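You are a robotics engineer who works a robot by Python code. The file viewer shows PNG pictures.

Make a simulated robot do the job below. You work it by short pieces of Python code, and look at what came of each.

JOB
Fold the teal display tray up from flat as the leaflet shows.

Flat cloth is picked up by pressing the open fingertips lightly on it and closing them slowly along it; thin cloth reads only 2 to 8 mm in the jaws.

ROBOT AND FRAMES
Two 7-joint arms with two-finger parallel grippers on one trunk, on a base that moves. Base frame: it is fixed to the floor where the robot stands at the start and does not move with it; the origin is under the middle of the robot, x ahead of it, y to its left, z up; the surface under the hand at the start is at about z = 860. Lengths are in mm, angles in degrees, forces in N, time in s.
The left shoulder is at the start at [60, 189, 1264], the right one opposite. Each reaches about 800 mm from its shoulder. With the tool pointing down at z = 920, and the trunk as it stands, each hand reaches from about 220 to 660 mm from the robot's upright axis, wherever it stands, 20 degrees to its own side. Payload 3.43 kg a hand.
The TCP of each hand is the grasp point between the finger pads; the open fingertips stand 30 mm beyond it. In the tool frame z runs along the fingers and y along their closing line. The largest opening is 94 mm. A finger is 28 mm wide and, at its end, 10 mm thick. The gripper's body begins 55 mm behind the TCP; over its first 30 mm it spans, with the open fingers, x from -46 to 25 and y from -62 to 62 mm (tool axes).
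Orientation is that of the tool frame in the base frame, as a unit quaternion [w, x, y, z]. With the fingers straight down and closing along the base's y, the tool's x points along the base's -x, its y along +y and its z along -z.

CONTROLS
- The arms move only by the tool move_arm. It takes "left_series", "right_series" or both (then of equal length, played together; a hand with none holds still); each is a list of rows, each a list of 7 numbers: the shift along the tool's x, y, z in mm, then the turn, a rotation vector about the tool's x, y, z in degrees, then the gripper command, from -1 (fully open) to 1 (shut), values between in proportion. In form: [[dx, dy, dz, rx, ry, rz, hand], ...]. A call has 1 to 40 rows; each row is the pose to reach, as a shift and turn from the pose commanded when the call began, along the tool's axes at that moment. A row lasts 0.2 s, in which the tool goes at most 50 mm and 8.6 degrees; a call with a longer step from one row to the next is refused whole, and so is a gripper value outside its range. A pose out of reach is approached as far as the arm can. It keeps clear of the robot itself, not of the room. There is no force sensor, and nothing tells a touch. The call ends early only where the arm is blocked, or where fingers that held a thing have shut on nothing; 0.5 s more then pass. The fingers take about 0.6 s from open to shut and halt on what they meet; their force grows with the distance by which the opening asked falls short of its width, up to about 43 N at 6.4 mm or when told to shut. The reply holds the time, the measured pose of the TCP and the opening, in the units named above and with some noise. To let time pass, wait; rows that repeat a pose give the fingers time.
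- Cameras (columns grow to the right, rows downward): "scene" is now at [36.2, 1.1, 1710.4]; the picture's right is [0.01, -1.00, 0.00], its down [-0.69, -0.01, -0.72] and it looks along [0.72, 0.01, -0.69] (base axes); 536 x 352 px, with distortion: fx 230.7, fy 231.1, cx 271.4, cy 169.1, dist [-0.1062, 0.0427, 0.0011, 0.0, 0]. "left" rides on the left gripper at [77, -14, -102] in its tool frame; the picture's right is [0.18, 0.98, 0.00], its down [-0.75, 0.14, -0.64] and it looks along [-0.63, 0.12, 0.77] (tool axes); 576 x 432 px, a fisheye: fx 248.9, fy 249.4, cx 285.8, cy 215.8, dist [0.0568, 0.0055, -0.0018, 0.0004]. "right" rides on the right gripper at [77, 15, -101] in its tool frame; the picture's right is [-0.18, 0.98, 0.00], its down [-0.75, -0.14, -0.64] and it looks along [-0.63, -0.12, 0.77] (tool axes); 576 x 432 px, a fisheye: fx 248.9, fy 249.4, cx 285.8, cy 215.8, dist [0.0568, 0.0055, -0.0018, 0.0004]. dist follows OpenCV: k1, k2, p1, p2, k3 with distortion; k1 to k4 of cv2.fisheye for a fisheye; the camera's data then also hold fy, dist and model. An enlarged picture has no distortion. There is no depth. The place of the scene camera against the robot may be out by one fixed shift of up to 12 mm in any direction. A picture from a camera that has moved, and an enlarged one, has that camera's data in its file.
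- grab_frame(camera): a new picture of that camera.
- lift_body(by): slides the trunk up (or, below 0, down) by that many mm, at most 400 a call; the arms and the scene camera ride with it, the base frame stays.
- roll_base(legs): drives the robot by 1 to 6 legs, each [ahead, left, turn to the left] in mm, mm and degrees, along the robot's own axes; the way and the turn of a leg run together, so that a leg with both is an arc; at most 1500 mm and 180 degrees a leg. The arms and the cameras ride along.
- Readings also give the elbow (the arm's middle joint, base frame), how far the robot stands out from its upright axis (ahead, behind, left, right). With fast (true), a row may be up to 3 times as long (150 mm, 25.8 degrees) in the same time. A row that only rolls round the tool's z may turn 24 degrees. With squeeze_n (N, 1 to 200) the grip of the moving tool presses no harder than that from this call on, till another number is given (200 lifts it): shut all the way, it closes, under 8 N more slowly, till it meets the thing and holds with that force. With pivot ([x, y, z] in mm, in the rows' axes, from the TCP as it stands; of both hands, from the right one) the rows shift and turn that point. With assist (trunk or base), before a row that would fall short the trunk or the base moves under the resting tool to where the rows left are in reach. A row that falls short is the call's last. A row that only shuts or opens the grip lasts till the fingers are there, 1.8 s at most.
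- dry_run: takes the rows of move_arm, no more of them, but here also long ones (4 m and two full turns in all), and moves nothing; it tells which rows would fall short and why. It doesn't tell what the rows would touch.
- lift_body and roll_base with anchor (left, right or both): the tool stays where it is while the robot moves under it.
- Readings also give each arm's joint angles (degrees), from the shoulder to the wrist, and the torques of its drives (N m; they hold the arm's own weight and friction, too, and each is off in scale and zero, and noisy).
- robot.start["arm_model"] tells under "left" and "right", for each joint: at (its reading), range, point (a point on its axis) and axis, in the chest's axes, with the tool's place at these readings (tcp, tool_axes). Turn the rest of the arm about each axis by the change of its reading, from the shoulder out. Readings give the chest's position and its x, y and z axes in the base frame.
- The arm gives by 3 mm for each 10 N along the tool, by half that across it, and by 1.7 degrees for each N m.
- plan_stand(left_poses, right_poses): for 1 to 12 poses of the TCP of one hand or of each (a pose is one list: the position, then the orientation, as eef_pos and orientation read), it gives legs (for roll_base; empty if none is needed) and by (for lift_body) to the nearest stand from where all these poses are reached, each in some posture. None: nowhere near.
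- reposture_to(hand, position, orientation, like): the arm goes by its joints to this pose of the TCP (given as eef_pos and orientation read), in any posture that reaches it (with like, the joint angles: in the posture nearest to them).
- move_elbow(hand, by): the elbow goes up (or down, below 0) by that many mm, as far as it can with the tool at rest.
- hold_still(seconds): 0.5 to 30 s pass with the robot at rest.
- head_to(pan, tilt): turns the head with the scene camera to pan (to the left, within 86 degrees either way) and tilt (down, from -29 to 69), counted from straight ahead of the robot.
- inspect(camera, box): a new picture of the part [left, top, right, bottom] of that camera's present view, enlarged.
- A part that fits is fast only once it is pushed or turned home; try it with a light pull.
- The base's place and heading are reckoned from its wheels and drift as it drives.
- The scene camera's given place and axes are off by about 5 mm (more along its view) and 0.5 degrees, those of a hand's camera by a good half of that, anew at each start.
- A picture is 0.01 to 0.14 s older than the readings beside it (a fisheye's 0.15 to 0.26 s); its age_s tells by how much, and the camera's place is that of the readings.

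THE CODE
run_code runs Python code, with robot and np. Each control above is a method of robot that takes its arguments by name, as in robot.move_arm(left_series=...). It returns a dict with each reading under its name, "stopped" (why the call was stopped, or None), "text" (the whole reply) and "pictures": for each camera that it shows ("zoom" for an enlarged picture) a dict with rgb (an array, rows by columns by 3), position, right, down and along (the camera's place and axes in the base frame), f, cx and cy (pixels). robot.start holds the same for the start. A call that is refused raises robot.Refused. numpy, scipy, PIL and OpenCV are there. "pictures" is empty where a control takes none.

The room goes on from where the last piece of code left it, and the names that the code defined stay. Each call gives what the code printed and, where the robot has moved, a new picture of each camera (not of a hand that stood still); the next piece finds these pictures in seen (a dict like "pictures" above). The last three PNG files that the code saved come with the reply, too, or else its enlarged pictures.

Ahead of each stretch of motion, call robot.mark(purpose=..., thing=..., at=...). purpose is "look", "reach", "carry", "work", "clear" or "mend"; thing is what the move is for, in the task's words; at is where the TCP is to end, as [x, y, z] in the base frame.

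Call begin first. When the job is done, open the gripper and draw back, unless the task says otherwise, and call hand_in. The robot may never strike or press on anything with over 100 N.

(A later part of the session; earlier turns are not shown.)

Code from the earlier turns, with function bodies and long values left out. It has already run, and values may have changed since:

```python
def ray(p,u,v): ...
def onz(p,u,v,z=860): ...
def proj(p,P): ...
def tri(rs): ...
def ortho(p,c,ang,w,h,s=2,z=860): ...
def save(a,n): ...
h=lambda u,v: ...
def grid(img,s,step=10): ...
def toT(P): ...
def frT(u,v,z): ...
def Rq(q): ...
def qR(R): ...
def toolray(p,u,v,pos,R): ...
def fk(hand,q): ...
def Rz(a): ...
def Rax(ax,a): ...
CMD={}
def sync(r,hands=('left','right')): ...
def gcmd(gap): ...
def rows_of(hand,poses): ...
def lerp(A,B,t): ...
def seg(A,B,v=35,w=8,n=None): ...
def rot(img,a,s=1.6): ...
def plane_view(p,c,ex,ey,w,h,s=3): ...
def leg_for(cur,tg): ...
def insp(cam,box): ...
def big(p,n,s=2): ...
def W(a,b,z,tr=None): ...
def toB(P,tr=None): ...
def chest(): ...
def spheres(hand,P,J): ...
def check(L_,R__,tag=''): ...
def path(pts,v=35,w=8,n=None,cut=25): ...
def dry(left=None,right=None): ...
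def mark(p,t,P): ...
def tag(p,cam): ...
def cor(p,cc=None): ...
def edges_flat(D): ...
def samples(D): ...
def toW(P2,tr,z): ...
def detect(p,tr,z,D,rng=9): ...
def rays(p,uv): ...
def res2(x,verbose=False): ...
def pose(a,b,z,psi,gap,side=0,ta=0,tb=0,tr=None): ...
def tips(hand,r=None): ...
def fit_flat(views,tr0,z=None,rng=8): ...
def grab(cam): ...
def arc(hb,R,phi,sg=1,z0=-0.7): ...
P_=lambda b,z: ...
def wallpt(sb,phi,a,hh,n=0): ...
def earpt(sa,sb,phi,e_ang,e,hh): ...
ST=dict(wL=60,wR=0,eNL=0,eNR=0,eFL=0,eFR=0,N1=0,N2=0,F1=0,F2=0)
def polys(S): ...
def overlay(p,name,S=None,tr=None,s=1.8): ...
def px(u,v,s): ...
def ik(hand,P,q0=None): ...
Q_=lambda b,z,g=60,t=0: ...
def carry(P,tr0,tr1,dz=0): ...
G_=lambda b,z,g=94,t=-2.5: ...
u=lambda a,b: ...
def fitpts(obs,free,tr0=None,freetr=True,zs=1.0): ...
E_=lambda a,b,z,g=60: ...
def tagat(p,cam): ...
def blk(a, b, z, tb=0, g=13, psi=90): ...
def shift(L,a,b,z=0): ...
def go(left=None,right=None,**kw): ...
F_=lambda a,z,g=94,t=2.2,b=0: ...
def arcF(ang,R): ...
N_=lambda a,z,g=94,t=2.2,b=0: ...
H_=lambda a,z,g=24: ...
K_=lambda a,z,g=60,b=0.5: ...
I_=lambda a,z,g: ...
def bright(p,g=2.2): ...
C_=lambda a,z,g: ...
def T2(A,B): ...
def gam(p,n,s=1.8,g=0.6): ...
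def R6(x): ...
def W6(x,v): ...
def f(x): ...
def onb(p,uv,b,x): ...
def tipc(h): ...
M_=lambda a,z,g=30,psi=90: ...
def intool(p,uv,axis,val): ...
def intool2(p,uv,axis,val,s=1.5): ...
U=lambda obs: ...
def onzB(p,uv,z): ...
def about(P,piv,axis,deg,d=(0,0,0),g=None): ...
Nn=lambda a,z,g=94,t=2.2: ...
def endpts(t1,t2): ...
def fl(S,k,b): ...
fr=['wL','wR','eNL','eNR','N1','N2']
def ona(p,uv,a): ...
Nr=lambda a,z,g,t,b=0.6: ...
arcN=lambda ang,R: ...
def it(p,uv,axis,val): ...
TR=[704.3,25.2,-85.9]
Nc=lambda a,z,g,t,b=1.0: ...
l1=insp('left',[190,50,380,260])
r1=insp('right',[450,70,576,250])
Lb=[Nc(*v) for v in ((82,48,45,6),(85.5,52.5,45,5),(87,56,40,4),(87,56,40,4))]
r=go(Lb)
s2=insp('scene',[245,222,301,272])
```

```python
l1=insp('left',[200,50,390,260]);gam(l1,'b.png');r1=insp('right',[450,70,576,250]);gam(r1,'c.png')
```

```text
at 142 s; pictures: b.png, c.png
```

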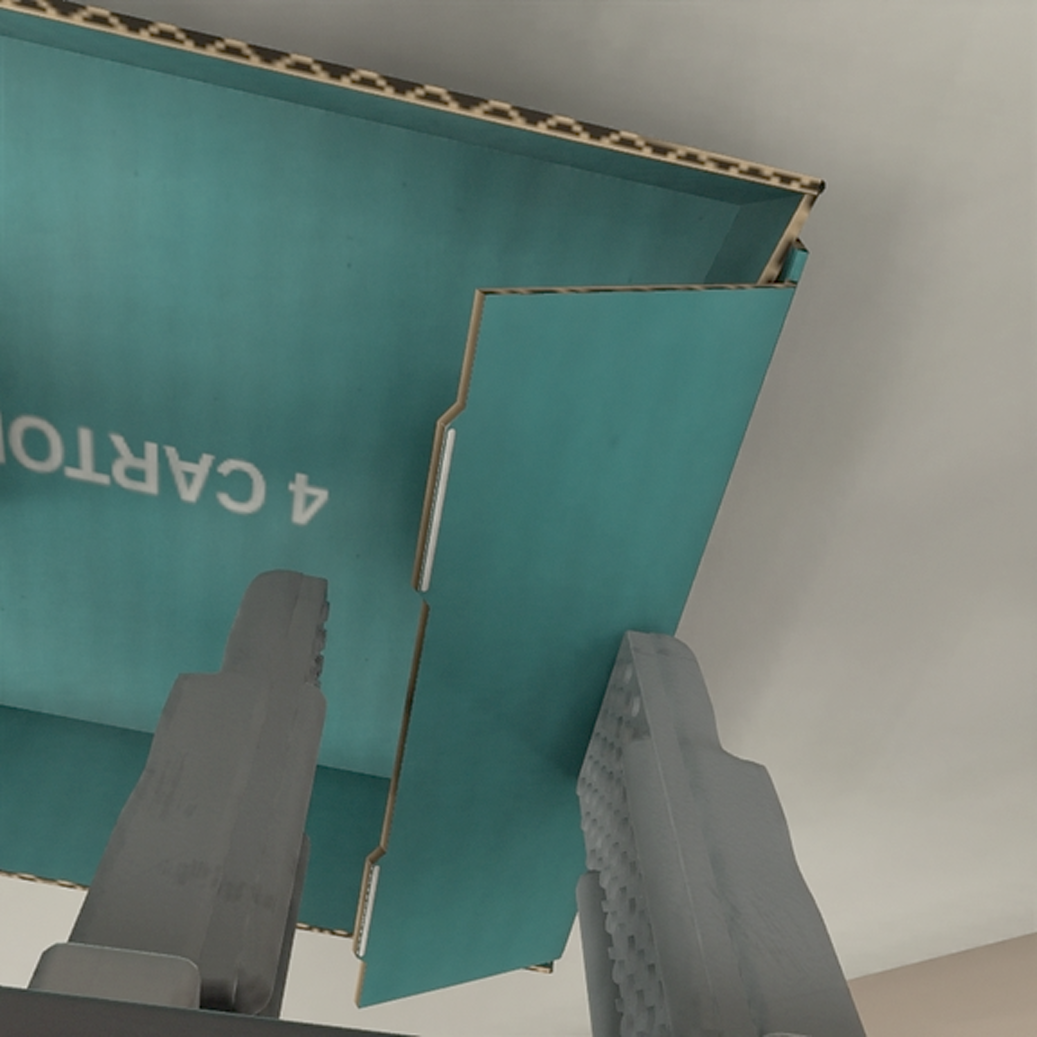

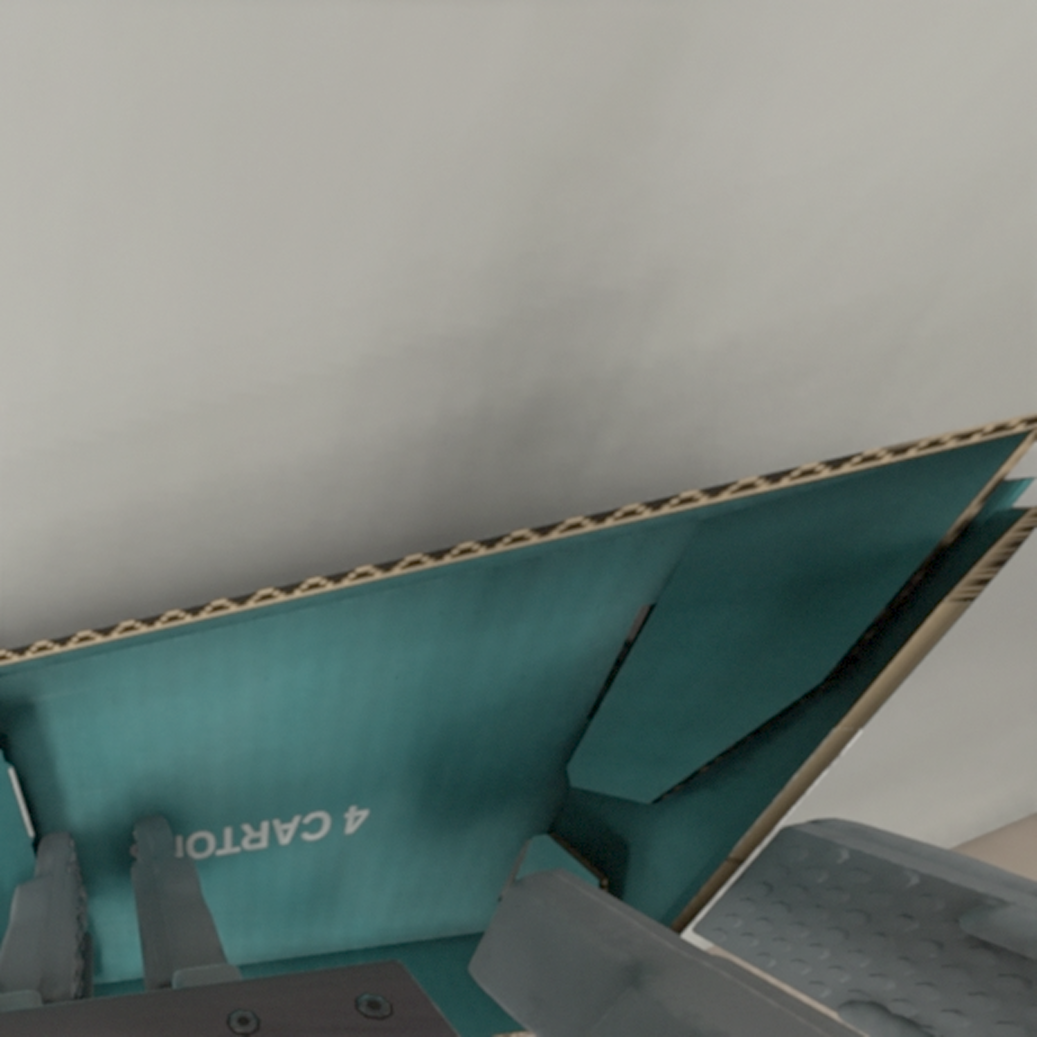

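```python
ST.update(N1=90,N2=60,eNL=95,eNR=92,wL=80,wR=80)
obs=[(l1,(803,249),lambda S:fl(S,1,-61.2)),(l1,(426,604),lambda S:fl(S,3,-19.5)),(l1,(383,848),lambda S:fl(S,3,19.5)),(l1,(480,292),lambda S:fl(S,3,-55)),(l1,(358,1006),lambda S:fl(S,3,55)),(l1,(790,285),lambda S:fl(S,2,-57.5)),(l1,(560,956),lambda S:fl(S,2,57.5)),(l1,(818,187),lambda S:wallpt(-1,S['wR'],-98,43)),(l1,(551,970),lambda S:wallpt(1,S['wL'],-98,43)),
(s2,(530,370),lambda S:fl(S,3,-55)),(s2,(430,484),lambda S:fl(S,1,-61.2)),(s2,(447,514),lambda S:wallpt(-1,S['wR'],-98,43)),(s2,(428,560),lambda S:(-99.3,-61,1))]
x=fitpts(U(obs[:9]),['wL','wR','N1','N2']);print(TR,endpts(x[5],x[6]))
obs+=[(r1,(655,802),lambda S:earpt(-1,-1,S['wR'],S['eNR'],56,26)),(r1,(570,787),lambda S:earpt(-1,-1,S['wR'],S['eNR'],56,6)),(r1,(604,880),lambda S:earpt(-1,1,S['wL'],S['eNL'],56,26)),(r1,(549,833),lambda S:earpt(-1,1,S['wL'],S['eNL'],56,6)),(r1,(646,604),lambda S:(-93.3,-43.7,1.6))]
x=fitpts(U(obs),fr);print(TR,endpts(x[7],x[8]))
```

```text
fit [704.24, 24.28, -85.84, 80.92, 81.02, 89.71, 56.62, -1.18] res [0.9 0.4 0.1 0.2 0.3 0.3 0.4 0.2 0.1]
[704.3, 25.2, -85.9] (array([99.3,  1.2]), array([99.5, 44.5]), array([97.3, 48.6]), array([62. , 72.2]))
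fit [704.84, 23.81, -85.6, 82.23, 80.93, 103.78, 105.47, 89.39, 57.37, -0.34] res [0.5 1.1 0.6 0.9 1.  0.8 0.3 0.8 0.2 0.3 4.5 0.7 1.3 0.9 0.5 0.4 0.4 1.9]
[704.3, 25.2, -85.9] (array([99.3,  1.2]), array([99.8, 44.5]), array([97.6, 48.6]), array([62.1, 71.9]))
at 142 s; pictures: none, as the robot has not moved
```

```python
Lb=[Nc(*v) for v in ((85,59.5,38,5),(82,55,38,7),(80.5,49.5,36,8),(80,44,34,8),(80,43.5,34,8))]
mark('work','near inner wall, laid over the ears',Lb[-1]);r=go(Lb);print(tips('left'),r['left_elbow'])
ST.update(N1=88,N2=95,eNL=90,eNR=90,wL=81,wR=81)
s2=insp('scene',[245,222,301,272]);overlay(bright(s2),'a.png')
```

```text
left [697.7, 91.3, 937.4] err [-2.8 -1.1  1.8] [ 0.1 -0.2 -0.2] gap 34.5 q [-22.3, 49.2, 24.0, 87.1, 18.6, 13.8, 37.0] tau [0.41, -10.67, -9.78, -1.18, -0.25, -0.41, 0.06]
right [707.5, -22.3, 891.7] err [ 0.2  0.3 10.4] [-0.1 -0.2  0.1] gap 19.6 q [-13.0, 64.2, 20.6, 66.4, 0.0, 28.6, -19.6] tau [0.78, -6.04, -1.73, 0.33, -0.06, -0.32, 0.03]
t 142.9 chest [295.2, 298.1, 1267.1]
[array([-79.4,  -1.7,  45.3]), array([-45.2,  -1.8,  50.1])] [617.1, 215.6, 1381.7]
at 143 s; pictures: scene, left, a.png
```

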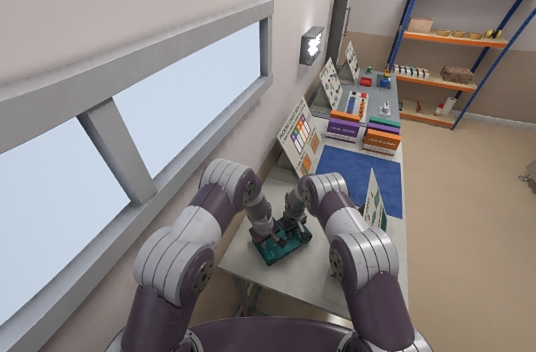

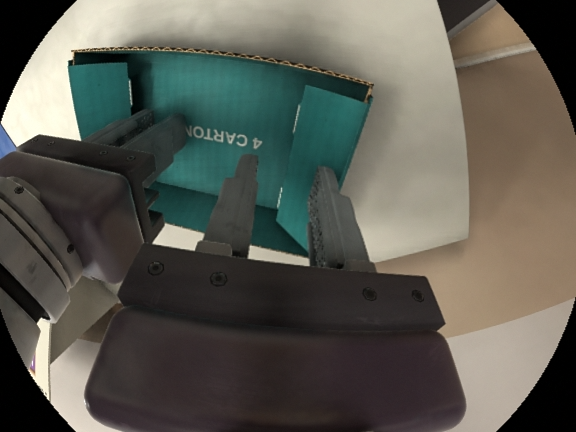

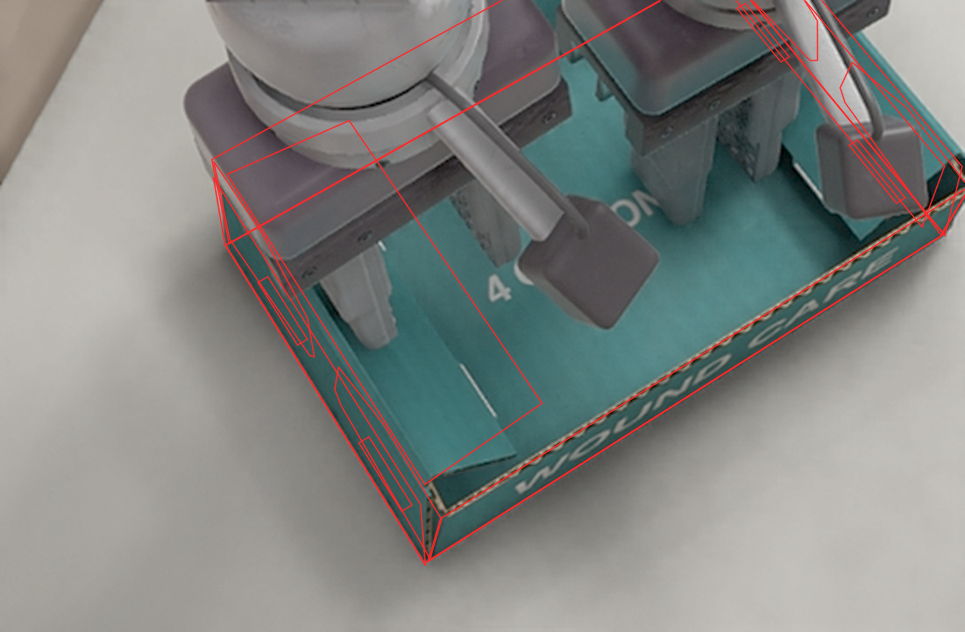

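```python
l1=insp('left',[200,50,390,260]);gam(l1,'b.png');r1=insp('right',[450,70,576,250]);gam(r1,'c.png')
```

```text
at 143 s; pictures: b.png, c.png
```

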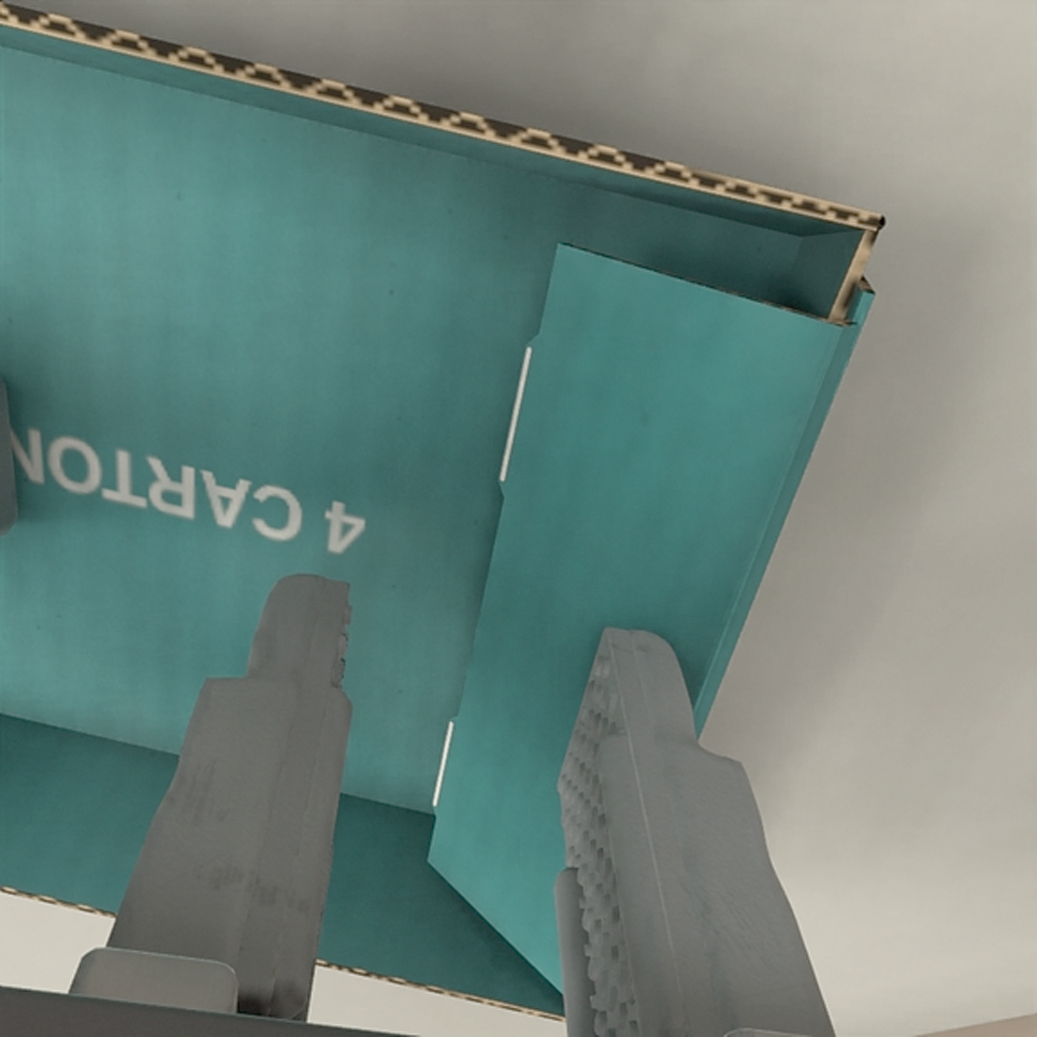

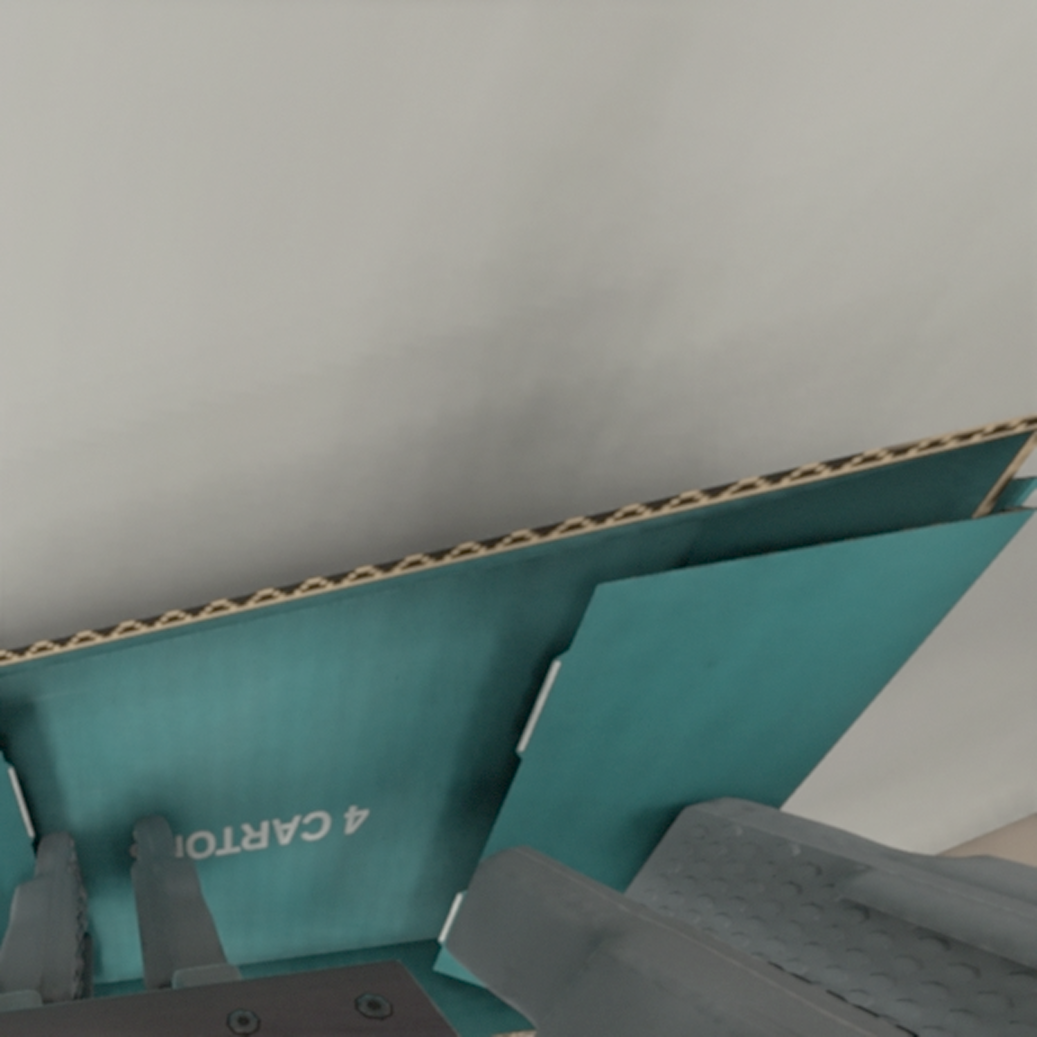

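```python
TR=[704.8,24.5,-85.8]
print(tips('right'),tipc('right'),tips('left'))
Fc=lambda a,z,g=20,t=0,b=0.3:F_(a,z,g,t,b)
Nc=lambda a,z,g,t,b=0.3:N_(a,z,g,t,b)
Ra=[Fc(*v) for v in ((55.5,4),(53,16),(56,30),(66,36),(72,33.5))]
Rb=[Fc(*v) for v in ((75,30.5),(78.5,27),(82,25),(85.5,25.5,20,-1),(88.5,26,20,-2),(88.5,26,20,-2))]
Lb=[Nc(*v) for v in ((82,37.5,26,5),(81,30.5,20,2),(82,25,20,0),(85.5,25,20,-1),(88.5,25.5,20,-2),(88.5,25.5,20,-2))]
for P in Ra[1:3]: check(CMD['left'],P)
for i in (1,2,5): check(Lb[i],Rb[i])
dry([CMD['left']]*5+Lb,Ra+Rb)
```

```text
[array([37.1, -0.6,  1.7]), array([56.7, -0.6,  1.7])] [47.2 -1.  -8.7] [array([-80.1,  -2. ,  45.3]), array([-45.9,  -2.2,  50.1])]
 arms 4 (37, 41) leaflet 124 wall 74 L [-22.  50.  24.  86.  19.  14.  36.] 0 R [-14.  62.  21.  67.   0.  30. -19.] 0
 arms -3 (37, 41) leaflet 124 wall 74 L [-22.  50.  24.  86.  19.  14.  36.] 0 R [-13.  60.  21.  68.   0.  31. -20.] 0
 arms 9 (37, 41) leaflet 118 wall 74 L [-23.  53.  24.  81.   3.  20.  53.] 0 R [-11.  62.  21.  65.   0.  33. -22.] 0
 arms 10 (37, 41) leaflet 117 wall 74 L [-24.  55.  24.  78.   0.  23.  56.] 0 R [-10.  62.  21.  64.   0.  33. -23.] 0
 arms 16 (37, 41) leaflet 117 wall 74 L [-24.  55.  24.  78.  -3.  25.  59.] 0 R [-10.  62.  21.  64.  -3.  32. -20.] 0
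dry: every row is in reach
at 143 s; pictures: scene
```

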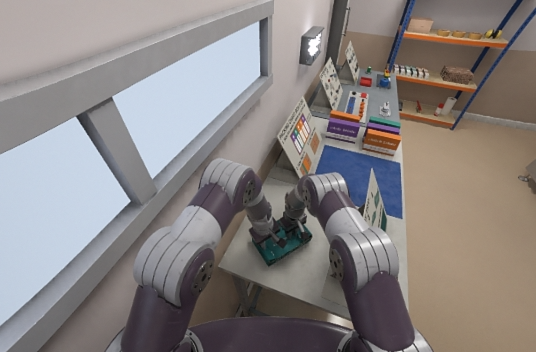

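```python
mark('reach','far inner wall',Ra[-1]);r=go(None,Ra);print(tips('right'),tips('left'))
ST.update(N1=89,N2=120,F1=86,F2=136)
s2=insp('scene',[250,205,325,272]);overlay(bright(s2),'a.png');l1=insp('left',[30,40,230,220]);gam(l1,'b.png',g=0.5)
```

```text
left [698.9, 87.5, 937.3] err [-1.6 -4.9  1.7] [-0.3 -0.1 -0.2] gap 34.0 q [-22.4, 48.9, 24.4, 87.0, 19.7, 13.5, 36.0] tau [1.99, -10.33, -6.9, 0.5, -0.31, 0.69, -0.01]
right [707.4, -35.8, 923.9] err [-2.2  1.5  0.4] [ 0.2 -0.2  0.3] gap 19.1 q [-11.3, 58.9, 20.5, 69.6, 0.7, 30.8, -22.3] tau [3.72, -15.58, -8.22, -5.04, -0.84, -0.41, -0.03]
t 144.4 chest [299.8, 296.5, 1266.5]
[array([50.7, -1.7, 33.9]), array([69.8, -1.7, 33.9])] [array([-75.8,  -1.2,  45.2]), array([-42.1,  -1.3,  50.1])]
at 144 s; pictures: scene, right, a.png, b.png
```

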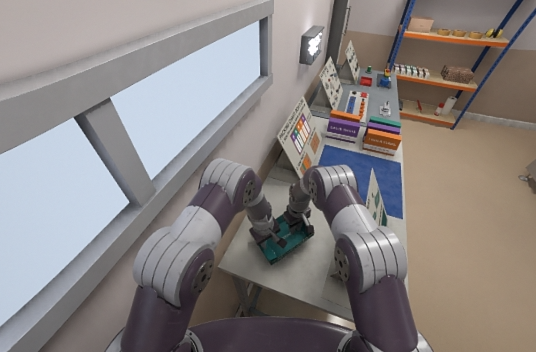

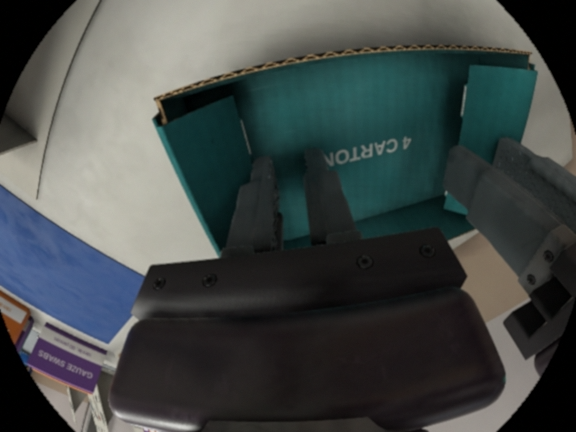

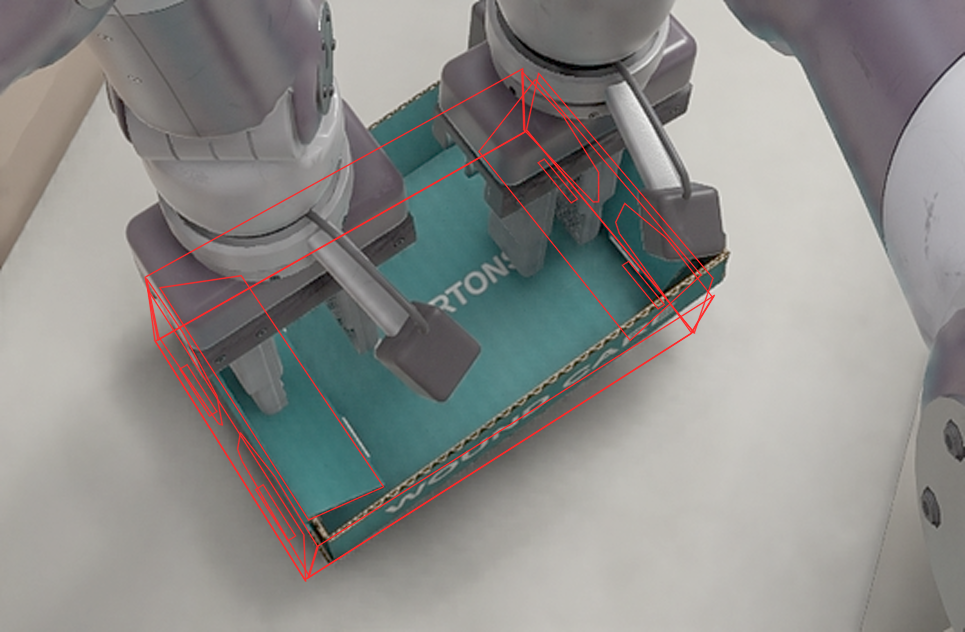

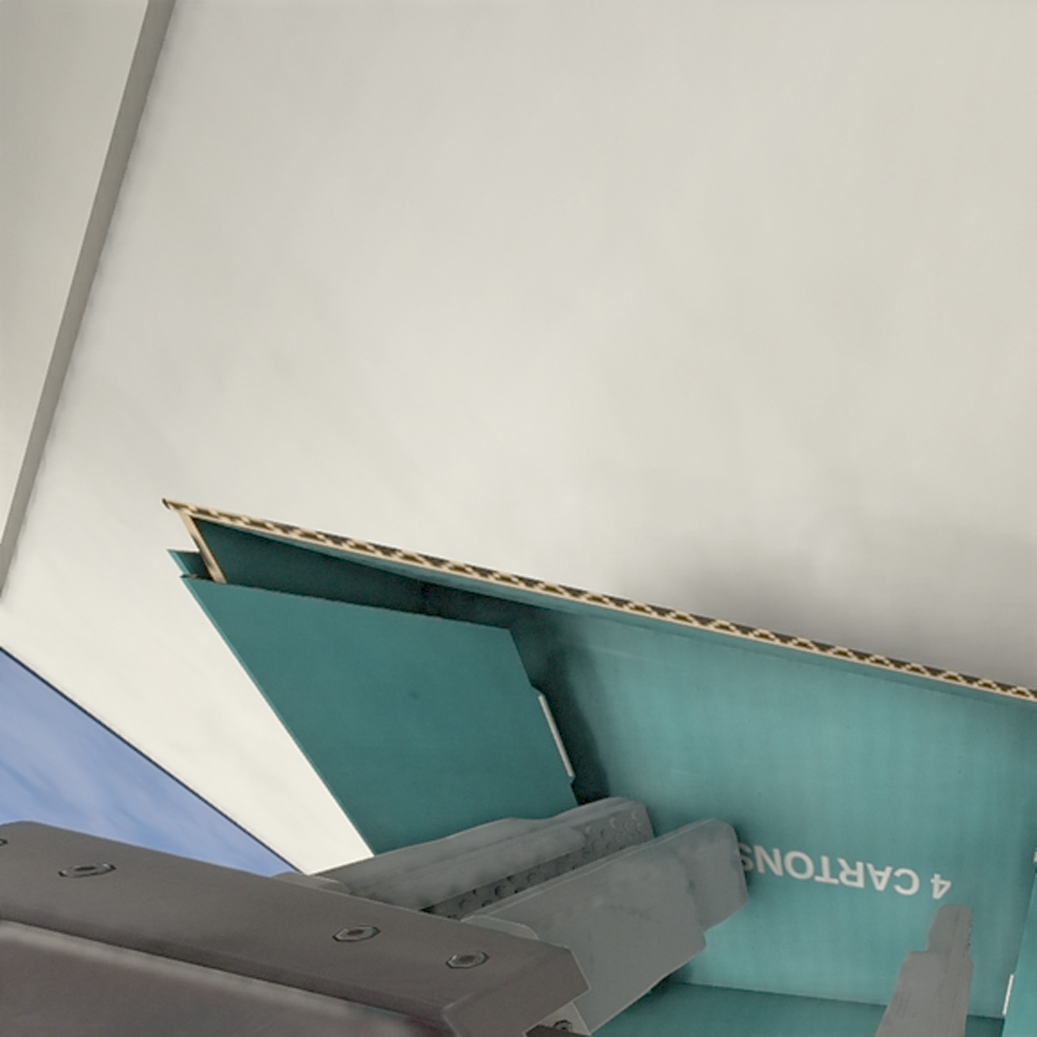

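```python
Ra=[Fc(*v,b=-0.3) for v in ((67,24),(64,14),(62,5),(61.5,-2),(61.5,-8))]
mark('mend','display tray floor, to hold it down',Ra[-1]);r=go(None,Ra);print(tips('right'),tips('left'))
s2=insp('scene',[250,205,325,272]);overlay(bright(s2),'a.png');l1=insp('left',[200,50,390,260]);overlay(bright(l1),'b.png')
```

```text
left [698.9, 89.4, 938.0] err [-1.6 -3.   2.4] [-0.4 -0.4 -0.3] gap 34.2 q [-22.3, 49.1, 24.3, 86.8, 19.3, 13.3, 36.1] tau [0.19, -9.57, -7.36, 0.42, -0.17, 1.43, 0.08]
right [706.6, -27.6, 891.5] err [-1.7 -0.7  9.5] [-0.1 -0.2  0.2] gap 19.8 q [-12.3, 64.4, 20.6, 65.8, -0.1, 29.0, -20.7] tau [0.4, -6.24, -2.87, -1.4, 0.15, -0.93, -0.02]
t 145.6 chest [294.3, 298.5, 1267.5]
[array([42.3, -1.9,  1.5]), array([62.1, -1.9,  1.5])] [array([-77.7,  -0.8,  45.8]), array([-43.9,  -1.1,  50.8])]
at 146 s; pictures: scene, right, a.png, b.png
```

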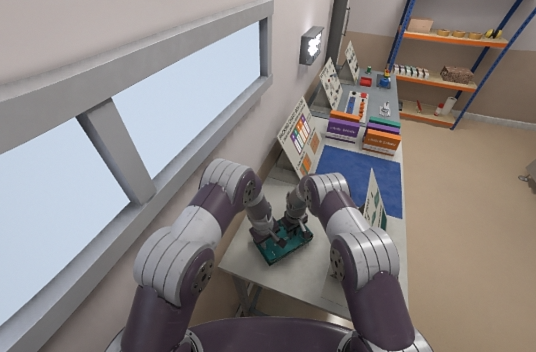

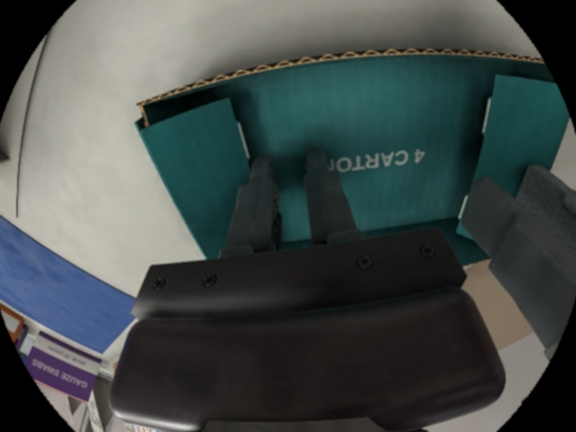

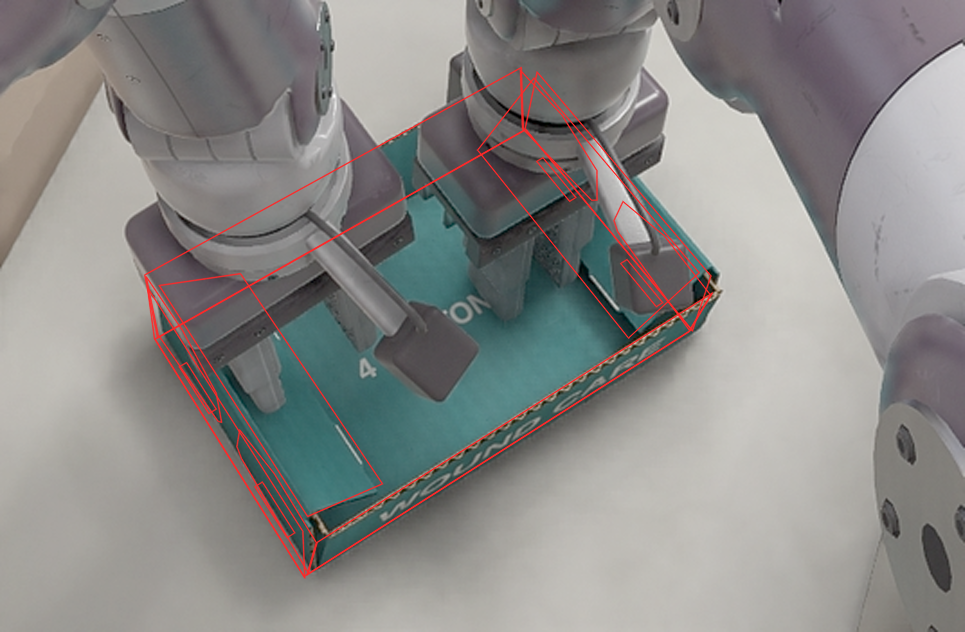

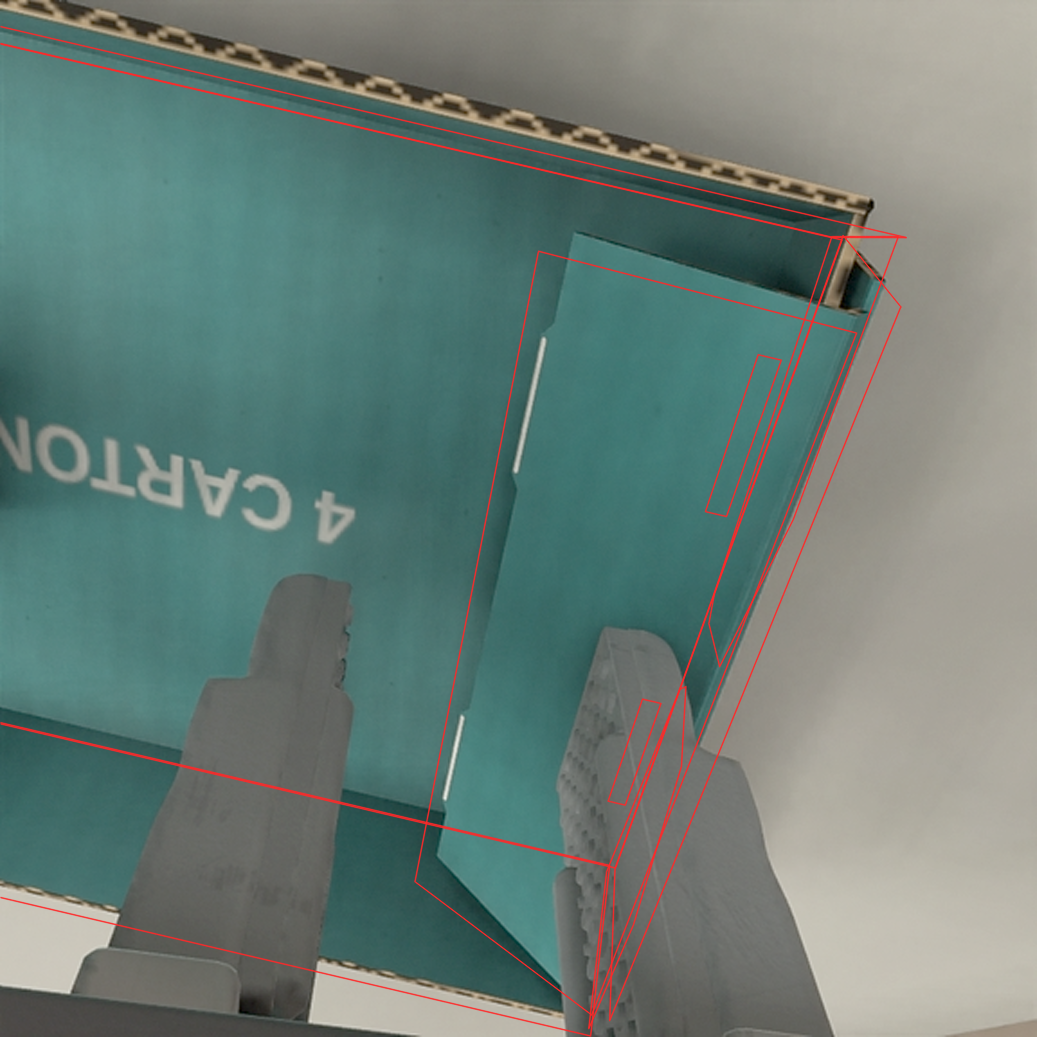

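```python
c=W(3.3,-1,0);TR=[float(c[0]),float(c[1]),TR[2]]
Lb=[Nc(*v,b=1.2) for v in ((83.5,37,28,5),(82,30.5,22,2),(82.5,25,22,0),(86,25,22,-1),(88.5,25.5,22,-2),(88.5,25.5,22,-2))]
for i in (1,2,5): check(Lb[i],CMD['right'])
mark('work','near inner wall, pressed out against the ears',Lb[-1]);r=go(Lb);print(tips('right'),tips('left'))
```

```text
arms 9 (37, 41) leaflet 117 wall 75 L [-23.  54.  24.  79.   3.  21.  53.] 0 R [-12.  67.  21.  62.  -0.  30. -20.] 0
 arms 1 (37, 41) leaflet 117 wall 75 L [-24.  55.  24.  77.   0.  24.  57.] 0 R [-12.  67.  21.  62.  -0.  30. -20.] 0
 arms 2 (37, 41) leaflet 117 wall 75 L [-24.  55.  24.  76.  -2.  26.  59.] 0 R [-12.  67.  21.  62.  -0.  30. -20.] 0
left [698.5, 90.1, 920.1] err [-1.1 -7.4  5. ] [-1.1 -0.5 -0.2] gap 20.5 q [-24.7, 57.1, 18.0, 82.1, -2.1, 23.4, 59.3] tau [4.26, -7.17, -1.22, 2.93, -0.58, 3.31, -0.01]
right [706.6, -27.7, 891.4] err [-1.7 -0.8  9.4] [ 0.1 -0.3  0.3] gap 19.8 q [-12.4, 64.4, 20.5, 65.7, 0.2, 29.2, -20.9] tau [1.87, -7.1, -2.38, -0.93, -0.4, -0.95, 0.05]
t 147.0 chest [294.1, 296.0, 1267.7]
[array([38.9, -0.9,  1.4]), array([58.7, -0.8,  1.4])] [array([-79.9,  -0.2,  30.3]), array([-59.4,  -0.3,  29.9])]
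at 147 s; pictures: scene, left
```

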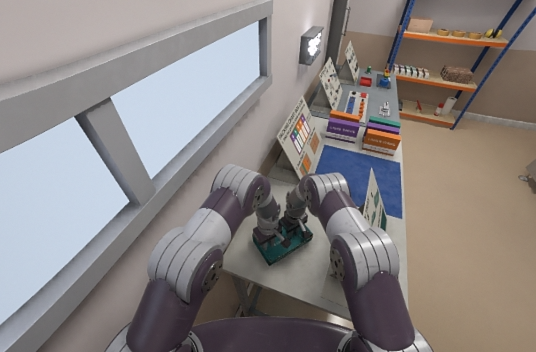

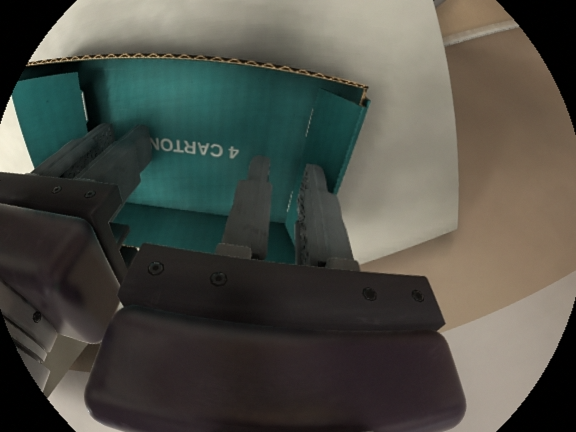

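```python
l1=insp('left',[270,55,390,215]);gam(l1,'a.png',g=0.45);r1=insp('right',[470,55,576,230]);gam(r1,'b.png',g=0.45);s2=insp('scene',[250,205,325,272]);gam(s2,'c.png')
```

```text
at 149 s; pictures: a.png, b.png, c.png
```

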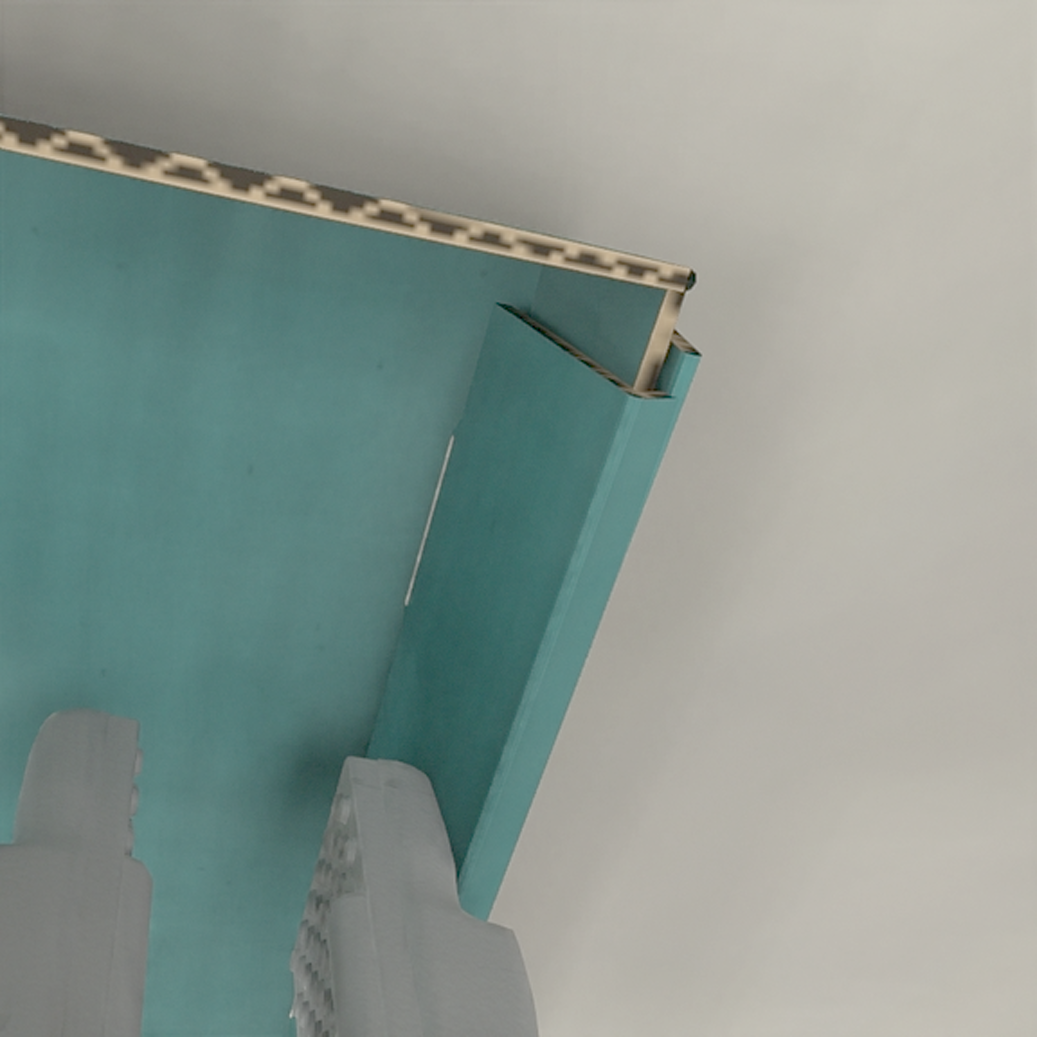

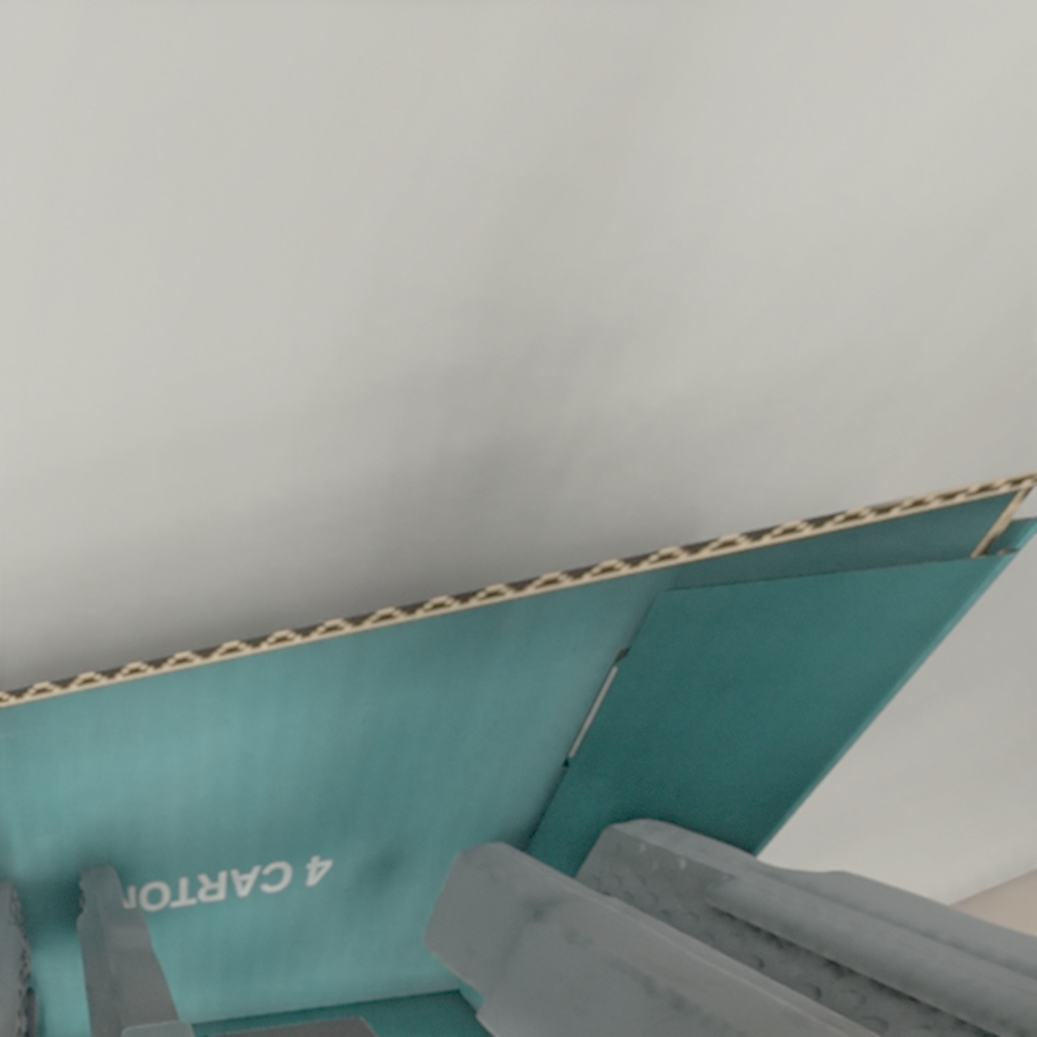

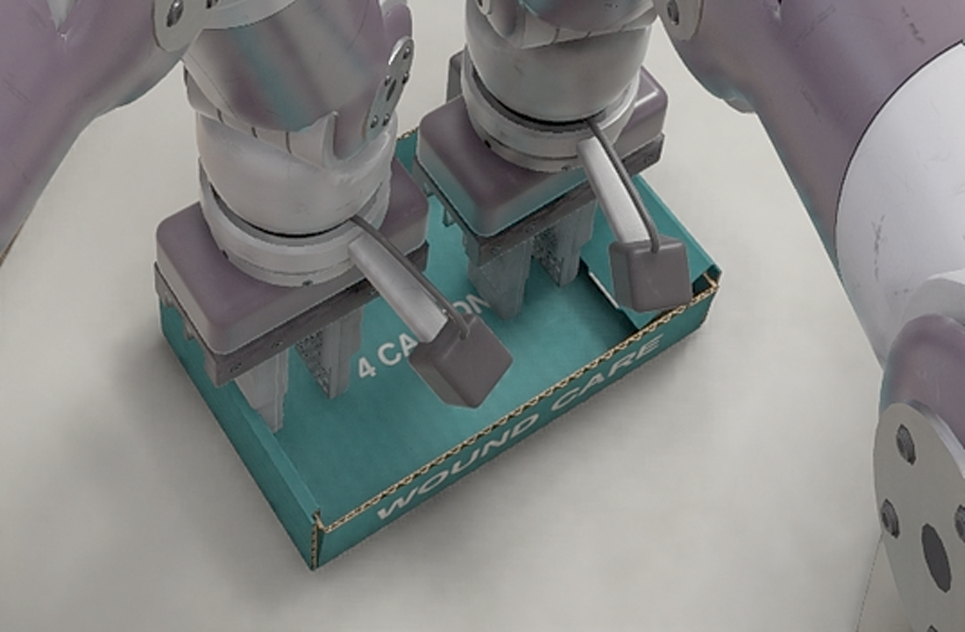

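```python
l1=insp('left',[290,98,335,148]);gam(l1,'a.png',g=0.45);r1=insp('right',[495,80,535,130]);gam(r1,'b.png',g=0.45)
```

```text
at 149 s; pictures: a.png, b.png
```

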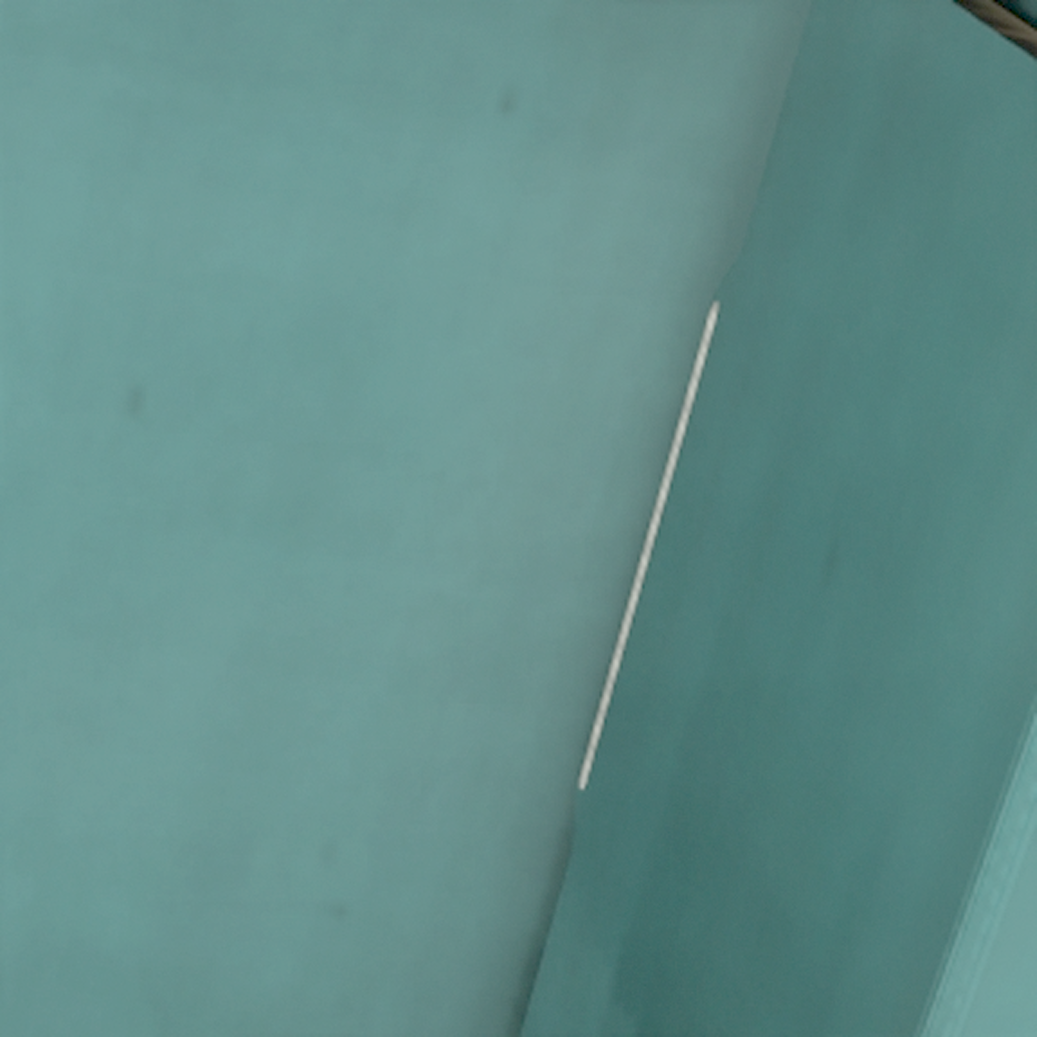

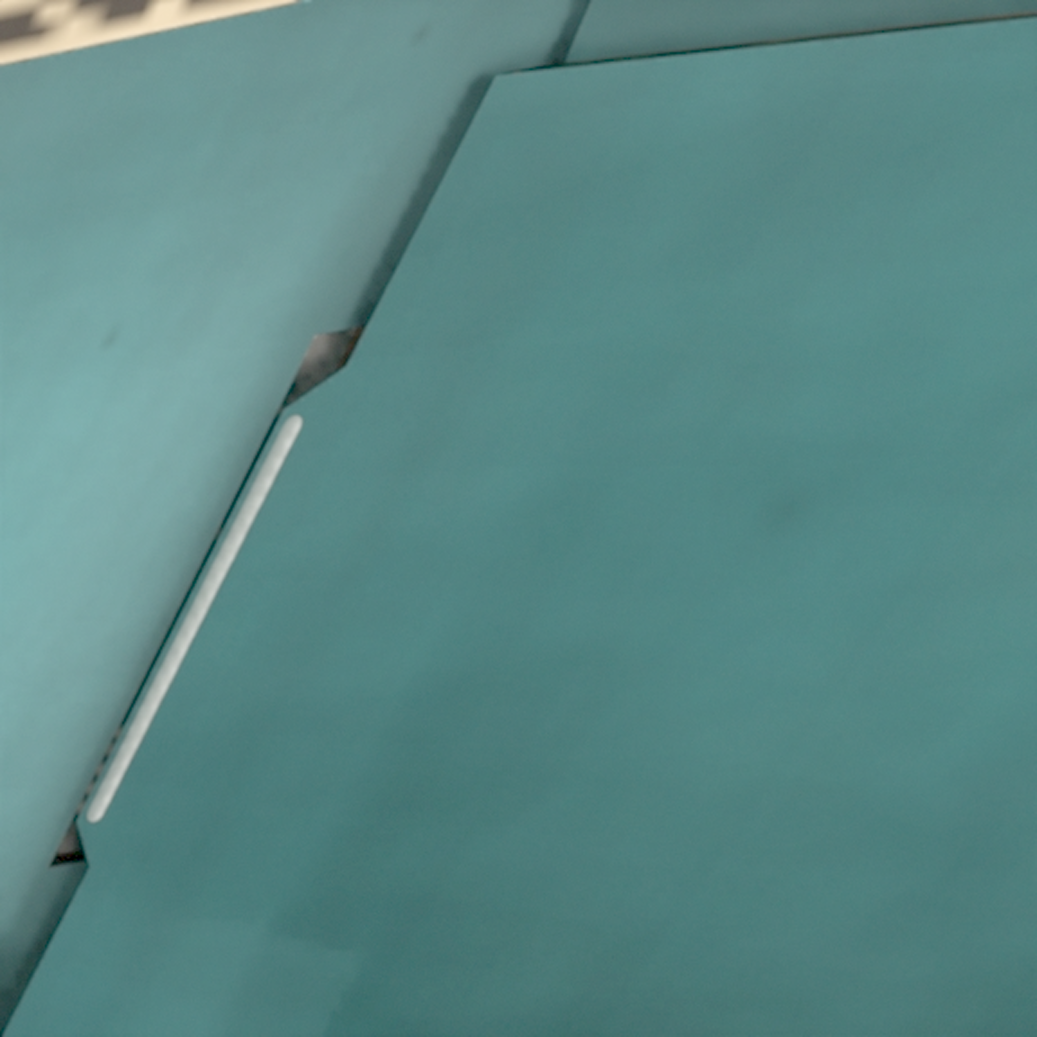

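```python
Lb=[Nc(*v,b=1.2) for v in ((87,20,22,-3),(86,15,22,-4),(86,12,22,-4),(86,12,22,-4),(86,12,22,-4))]
check(Lb[-1],CMD['right'])
if dry(Lb):
    mark('work','near inner wall, its top pressed down',Lb[-1]);r=go(Lb);print(tips('right'),tips('left'))
l1=insp('left',[270,55,390,215]);gam(l1,'a.png',g=0.45);r1=insp('right',[495,80,535,130]);gam(r1,'b.png',g=0.45);s2=insp('scene',[240,185,325,272]);gam(s2,'c.png')
```

```text
arms -13 (37, 41) leaflet 117 wall 76 L [-24.  61.  18.  77.  -4.  27.  61.] 0 R [-13.  67.  21.  63.  -0.  30. -20.] 0
dry: every row is in reach
left [697.8, 90.1, 906.6] err [-2.1 -3.9  5.4] [ 0.  -0.  -0.2] gap 21.6 q [-25.4, 61.0, 16.8, 78.4, -4.5, 27.2, 62.3] tau [0.79, -8.86, -6.61, -0.12, -0.35, -0.12, 0.01]
right [706.7, -27.5, 891.4] err [-1.6 -0.6  9.4] [-0.1 -0.3  0.3] gap 19.8 q [-12.3, 64.5, 20.5, 65.6, -0.1, 29.2, -20.7] tau [0.51, -7.15, -2.51, -0.7, 0.04, -0.67, 0.04]
t 149.9 chest [295.3, 297.6, 1267.8]
[array([38.9, -0.8,  1.4]), array([58.7, -0.7,  1.4])] [array([-82.1,  -1.1,  17.4]), array([-60.6,  -1.2,  15.9])]
at 151 s; pictures: scene, left, a.png, b.png, c.png
```

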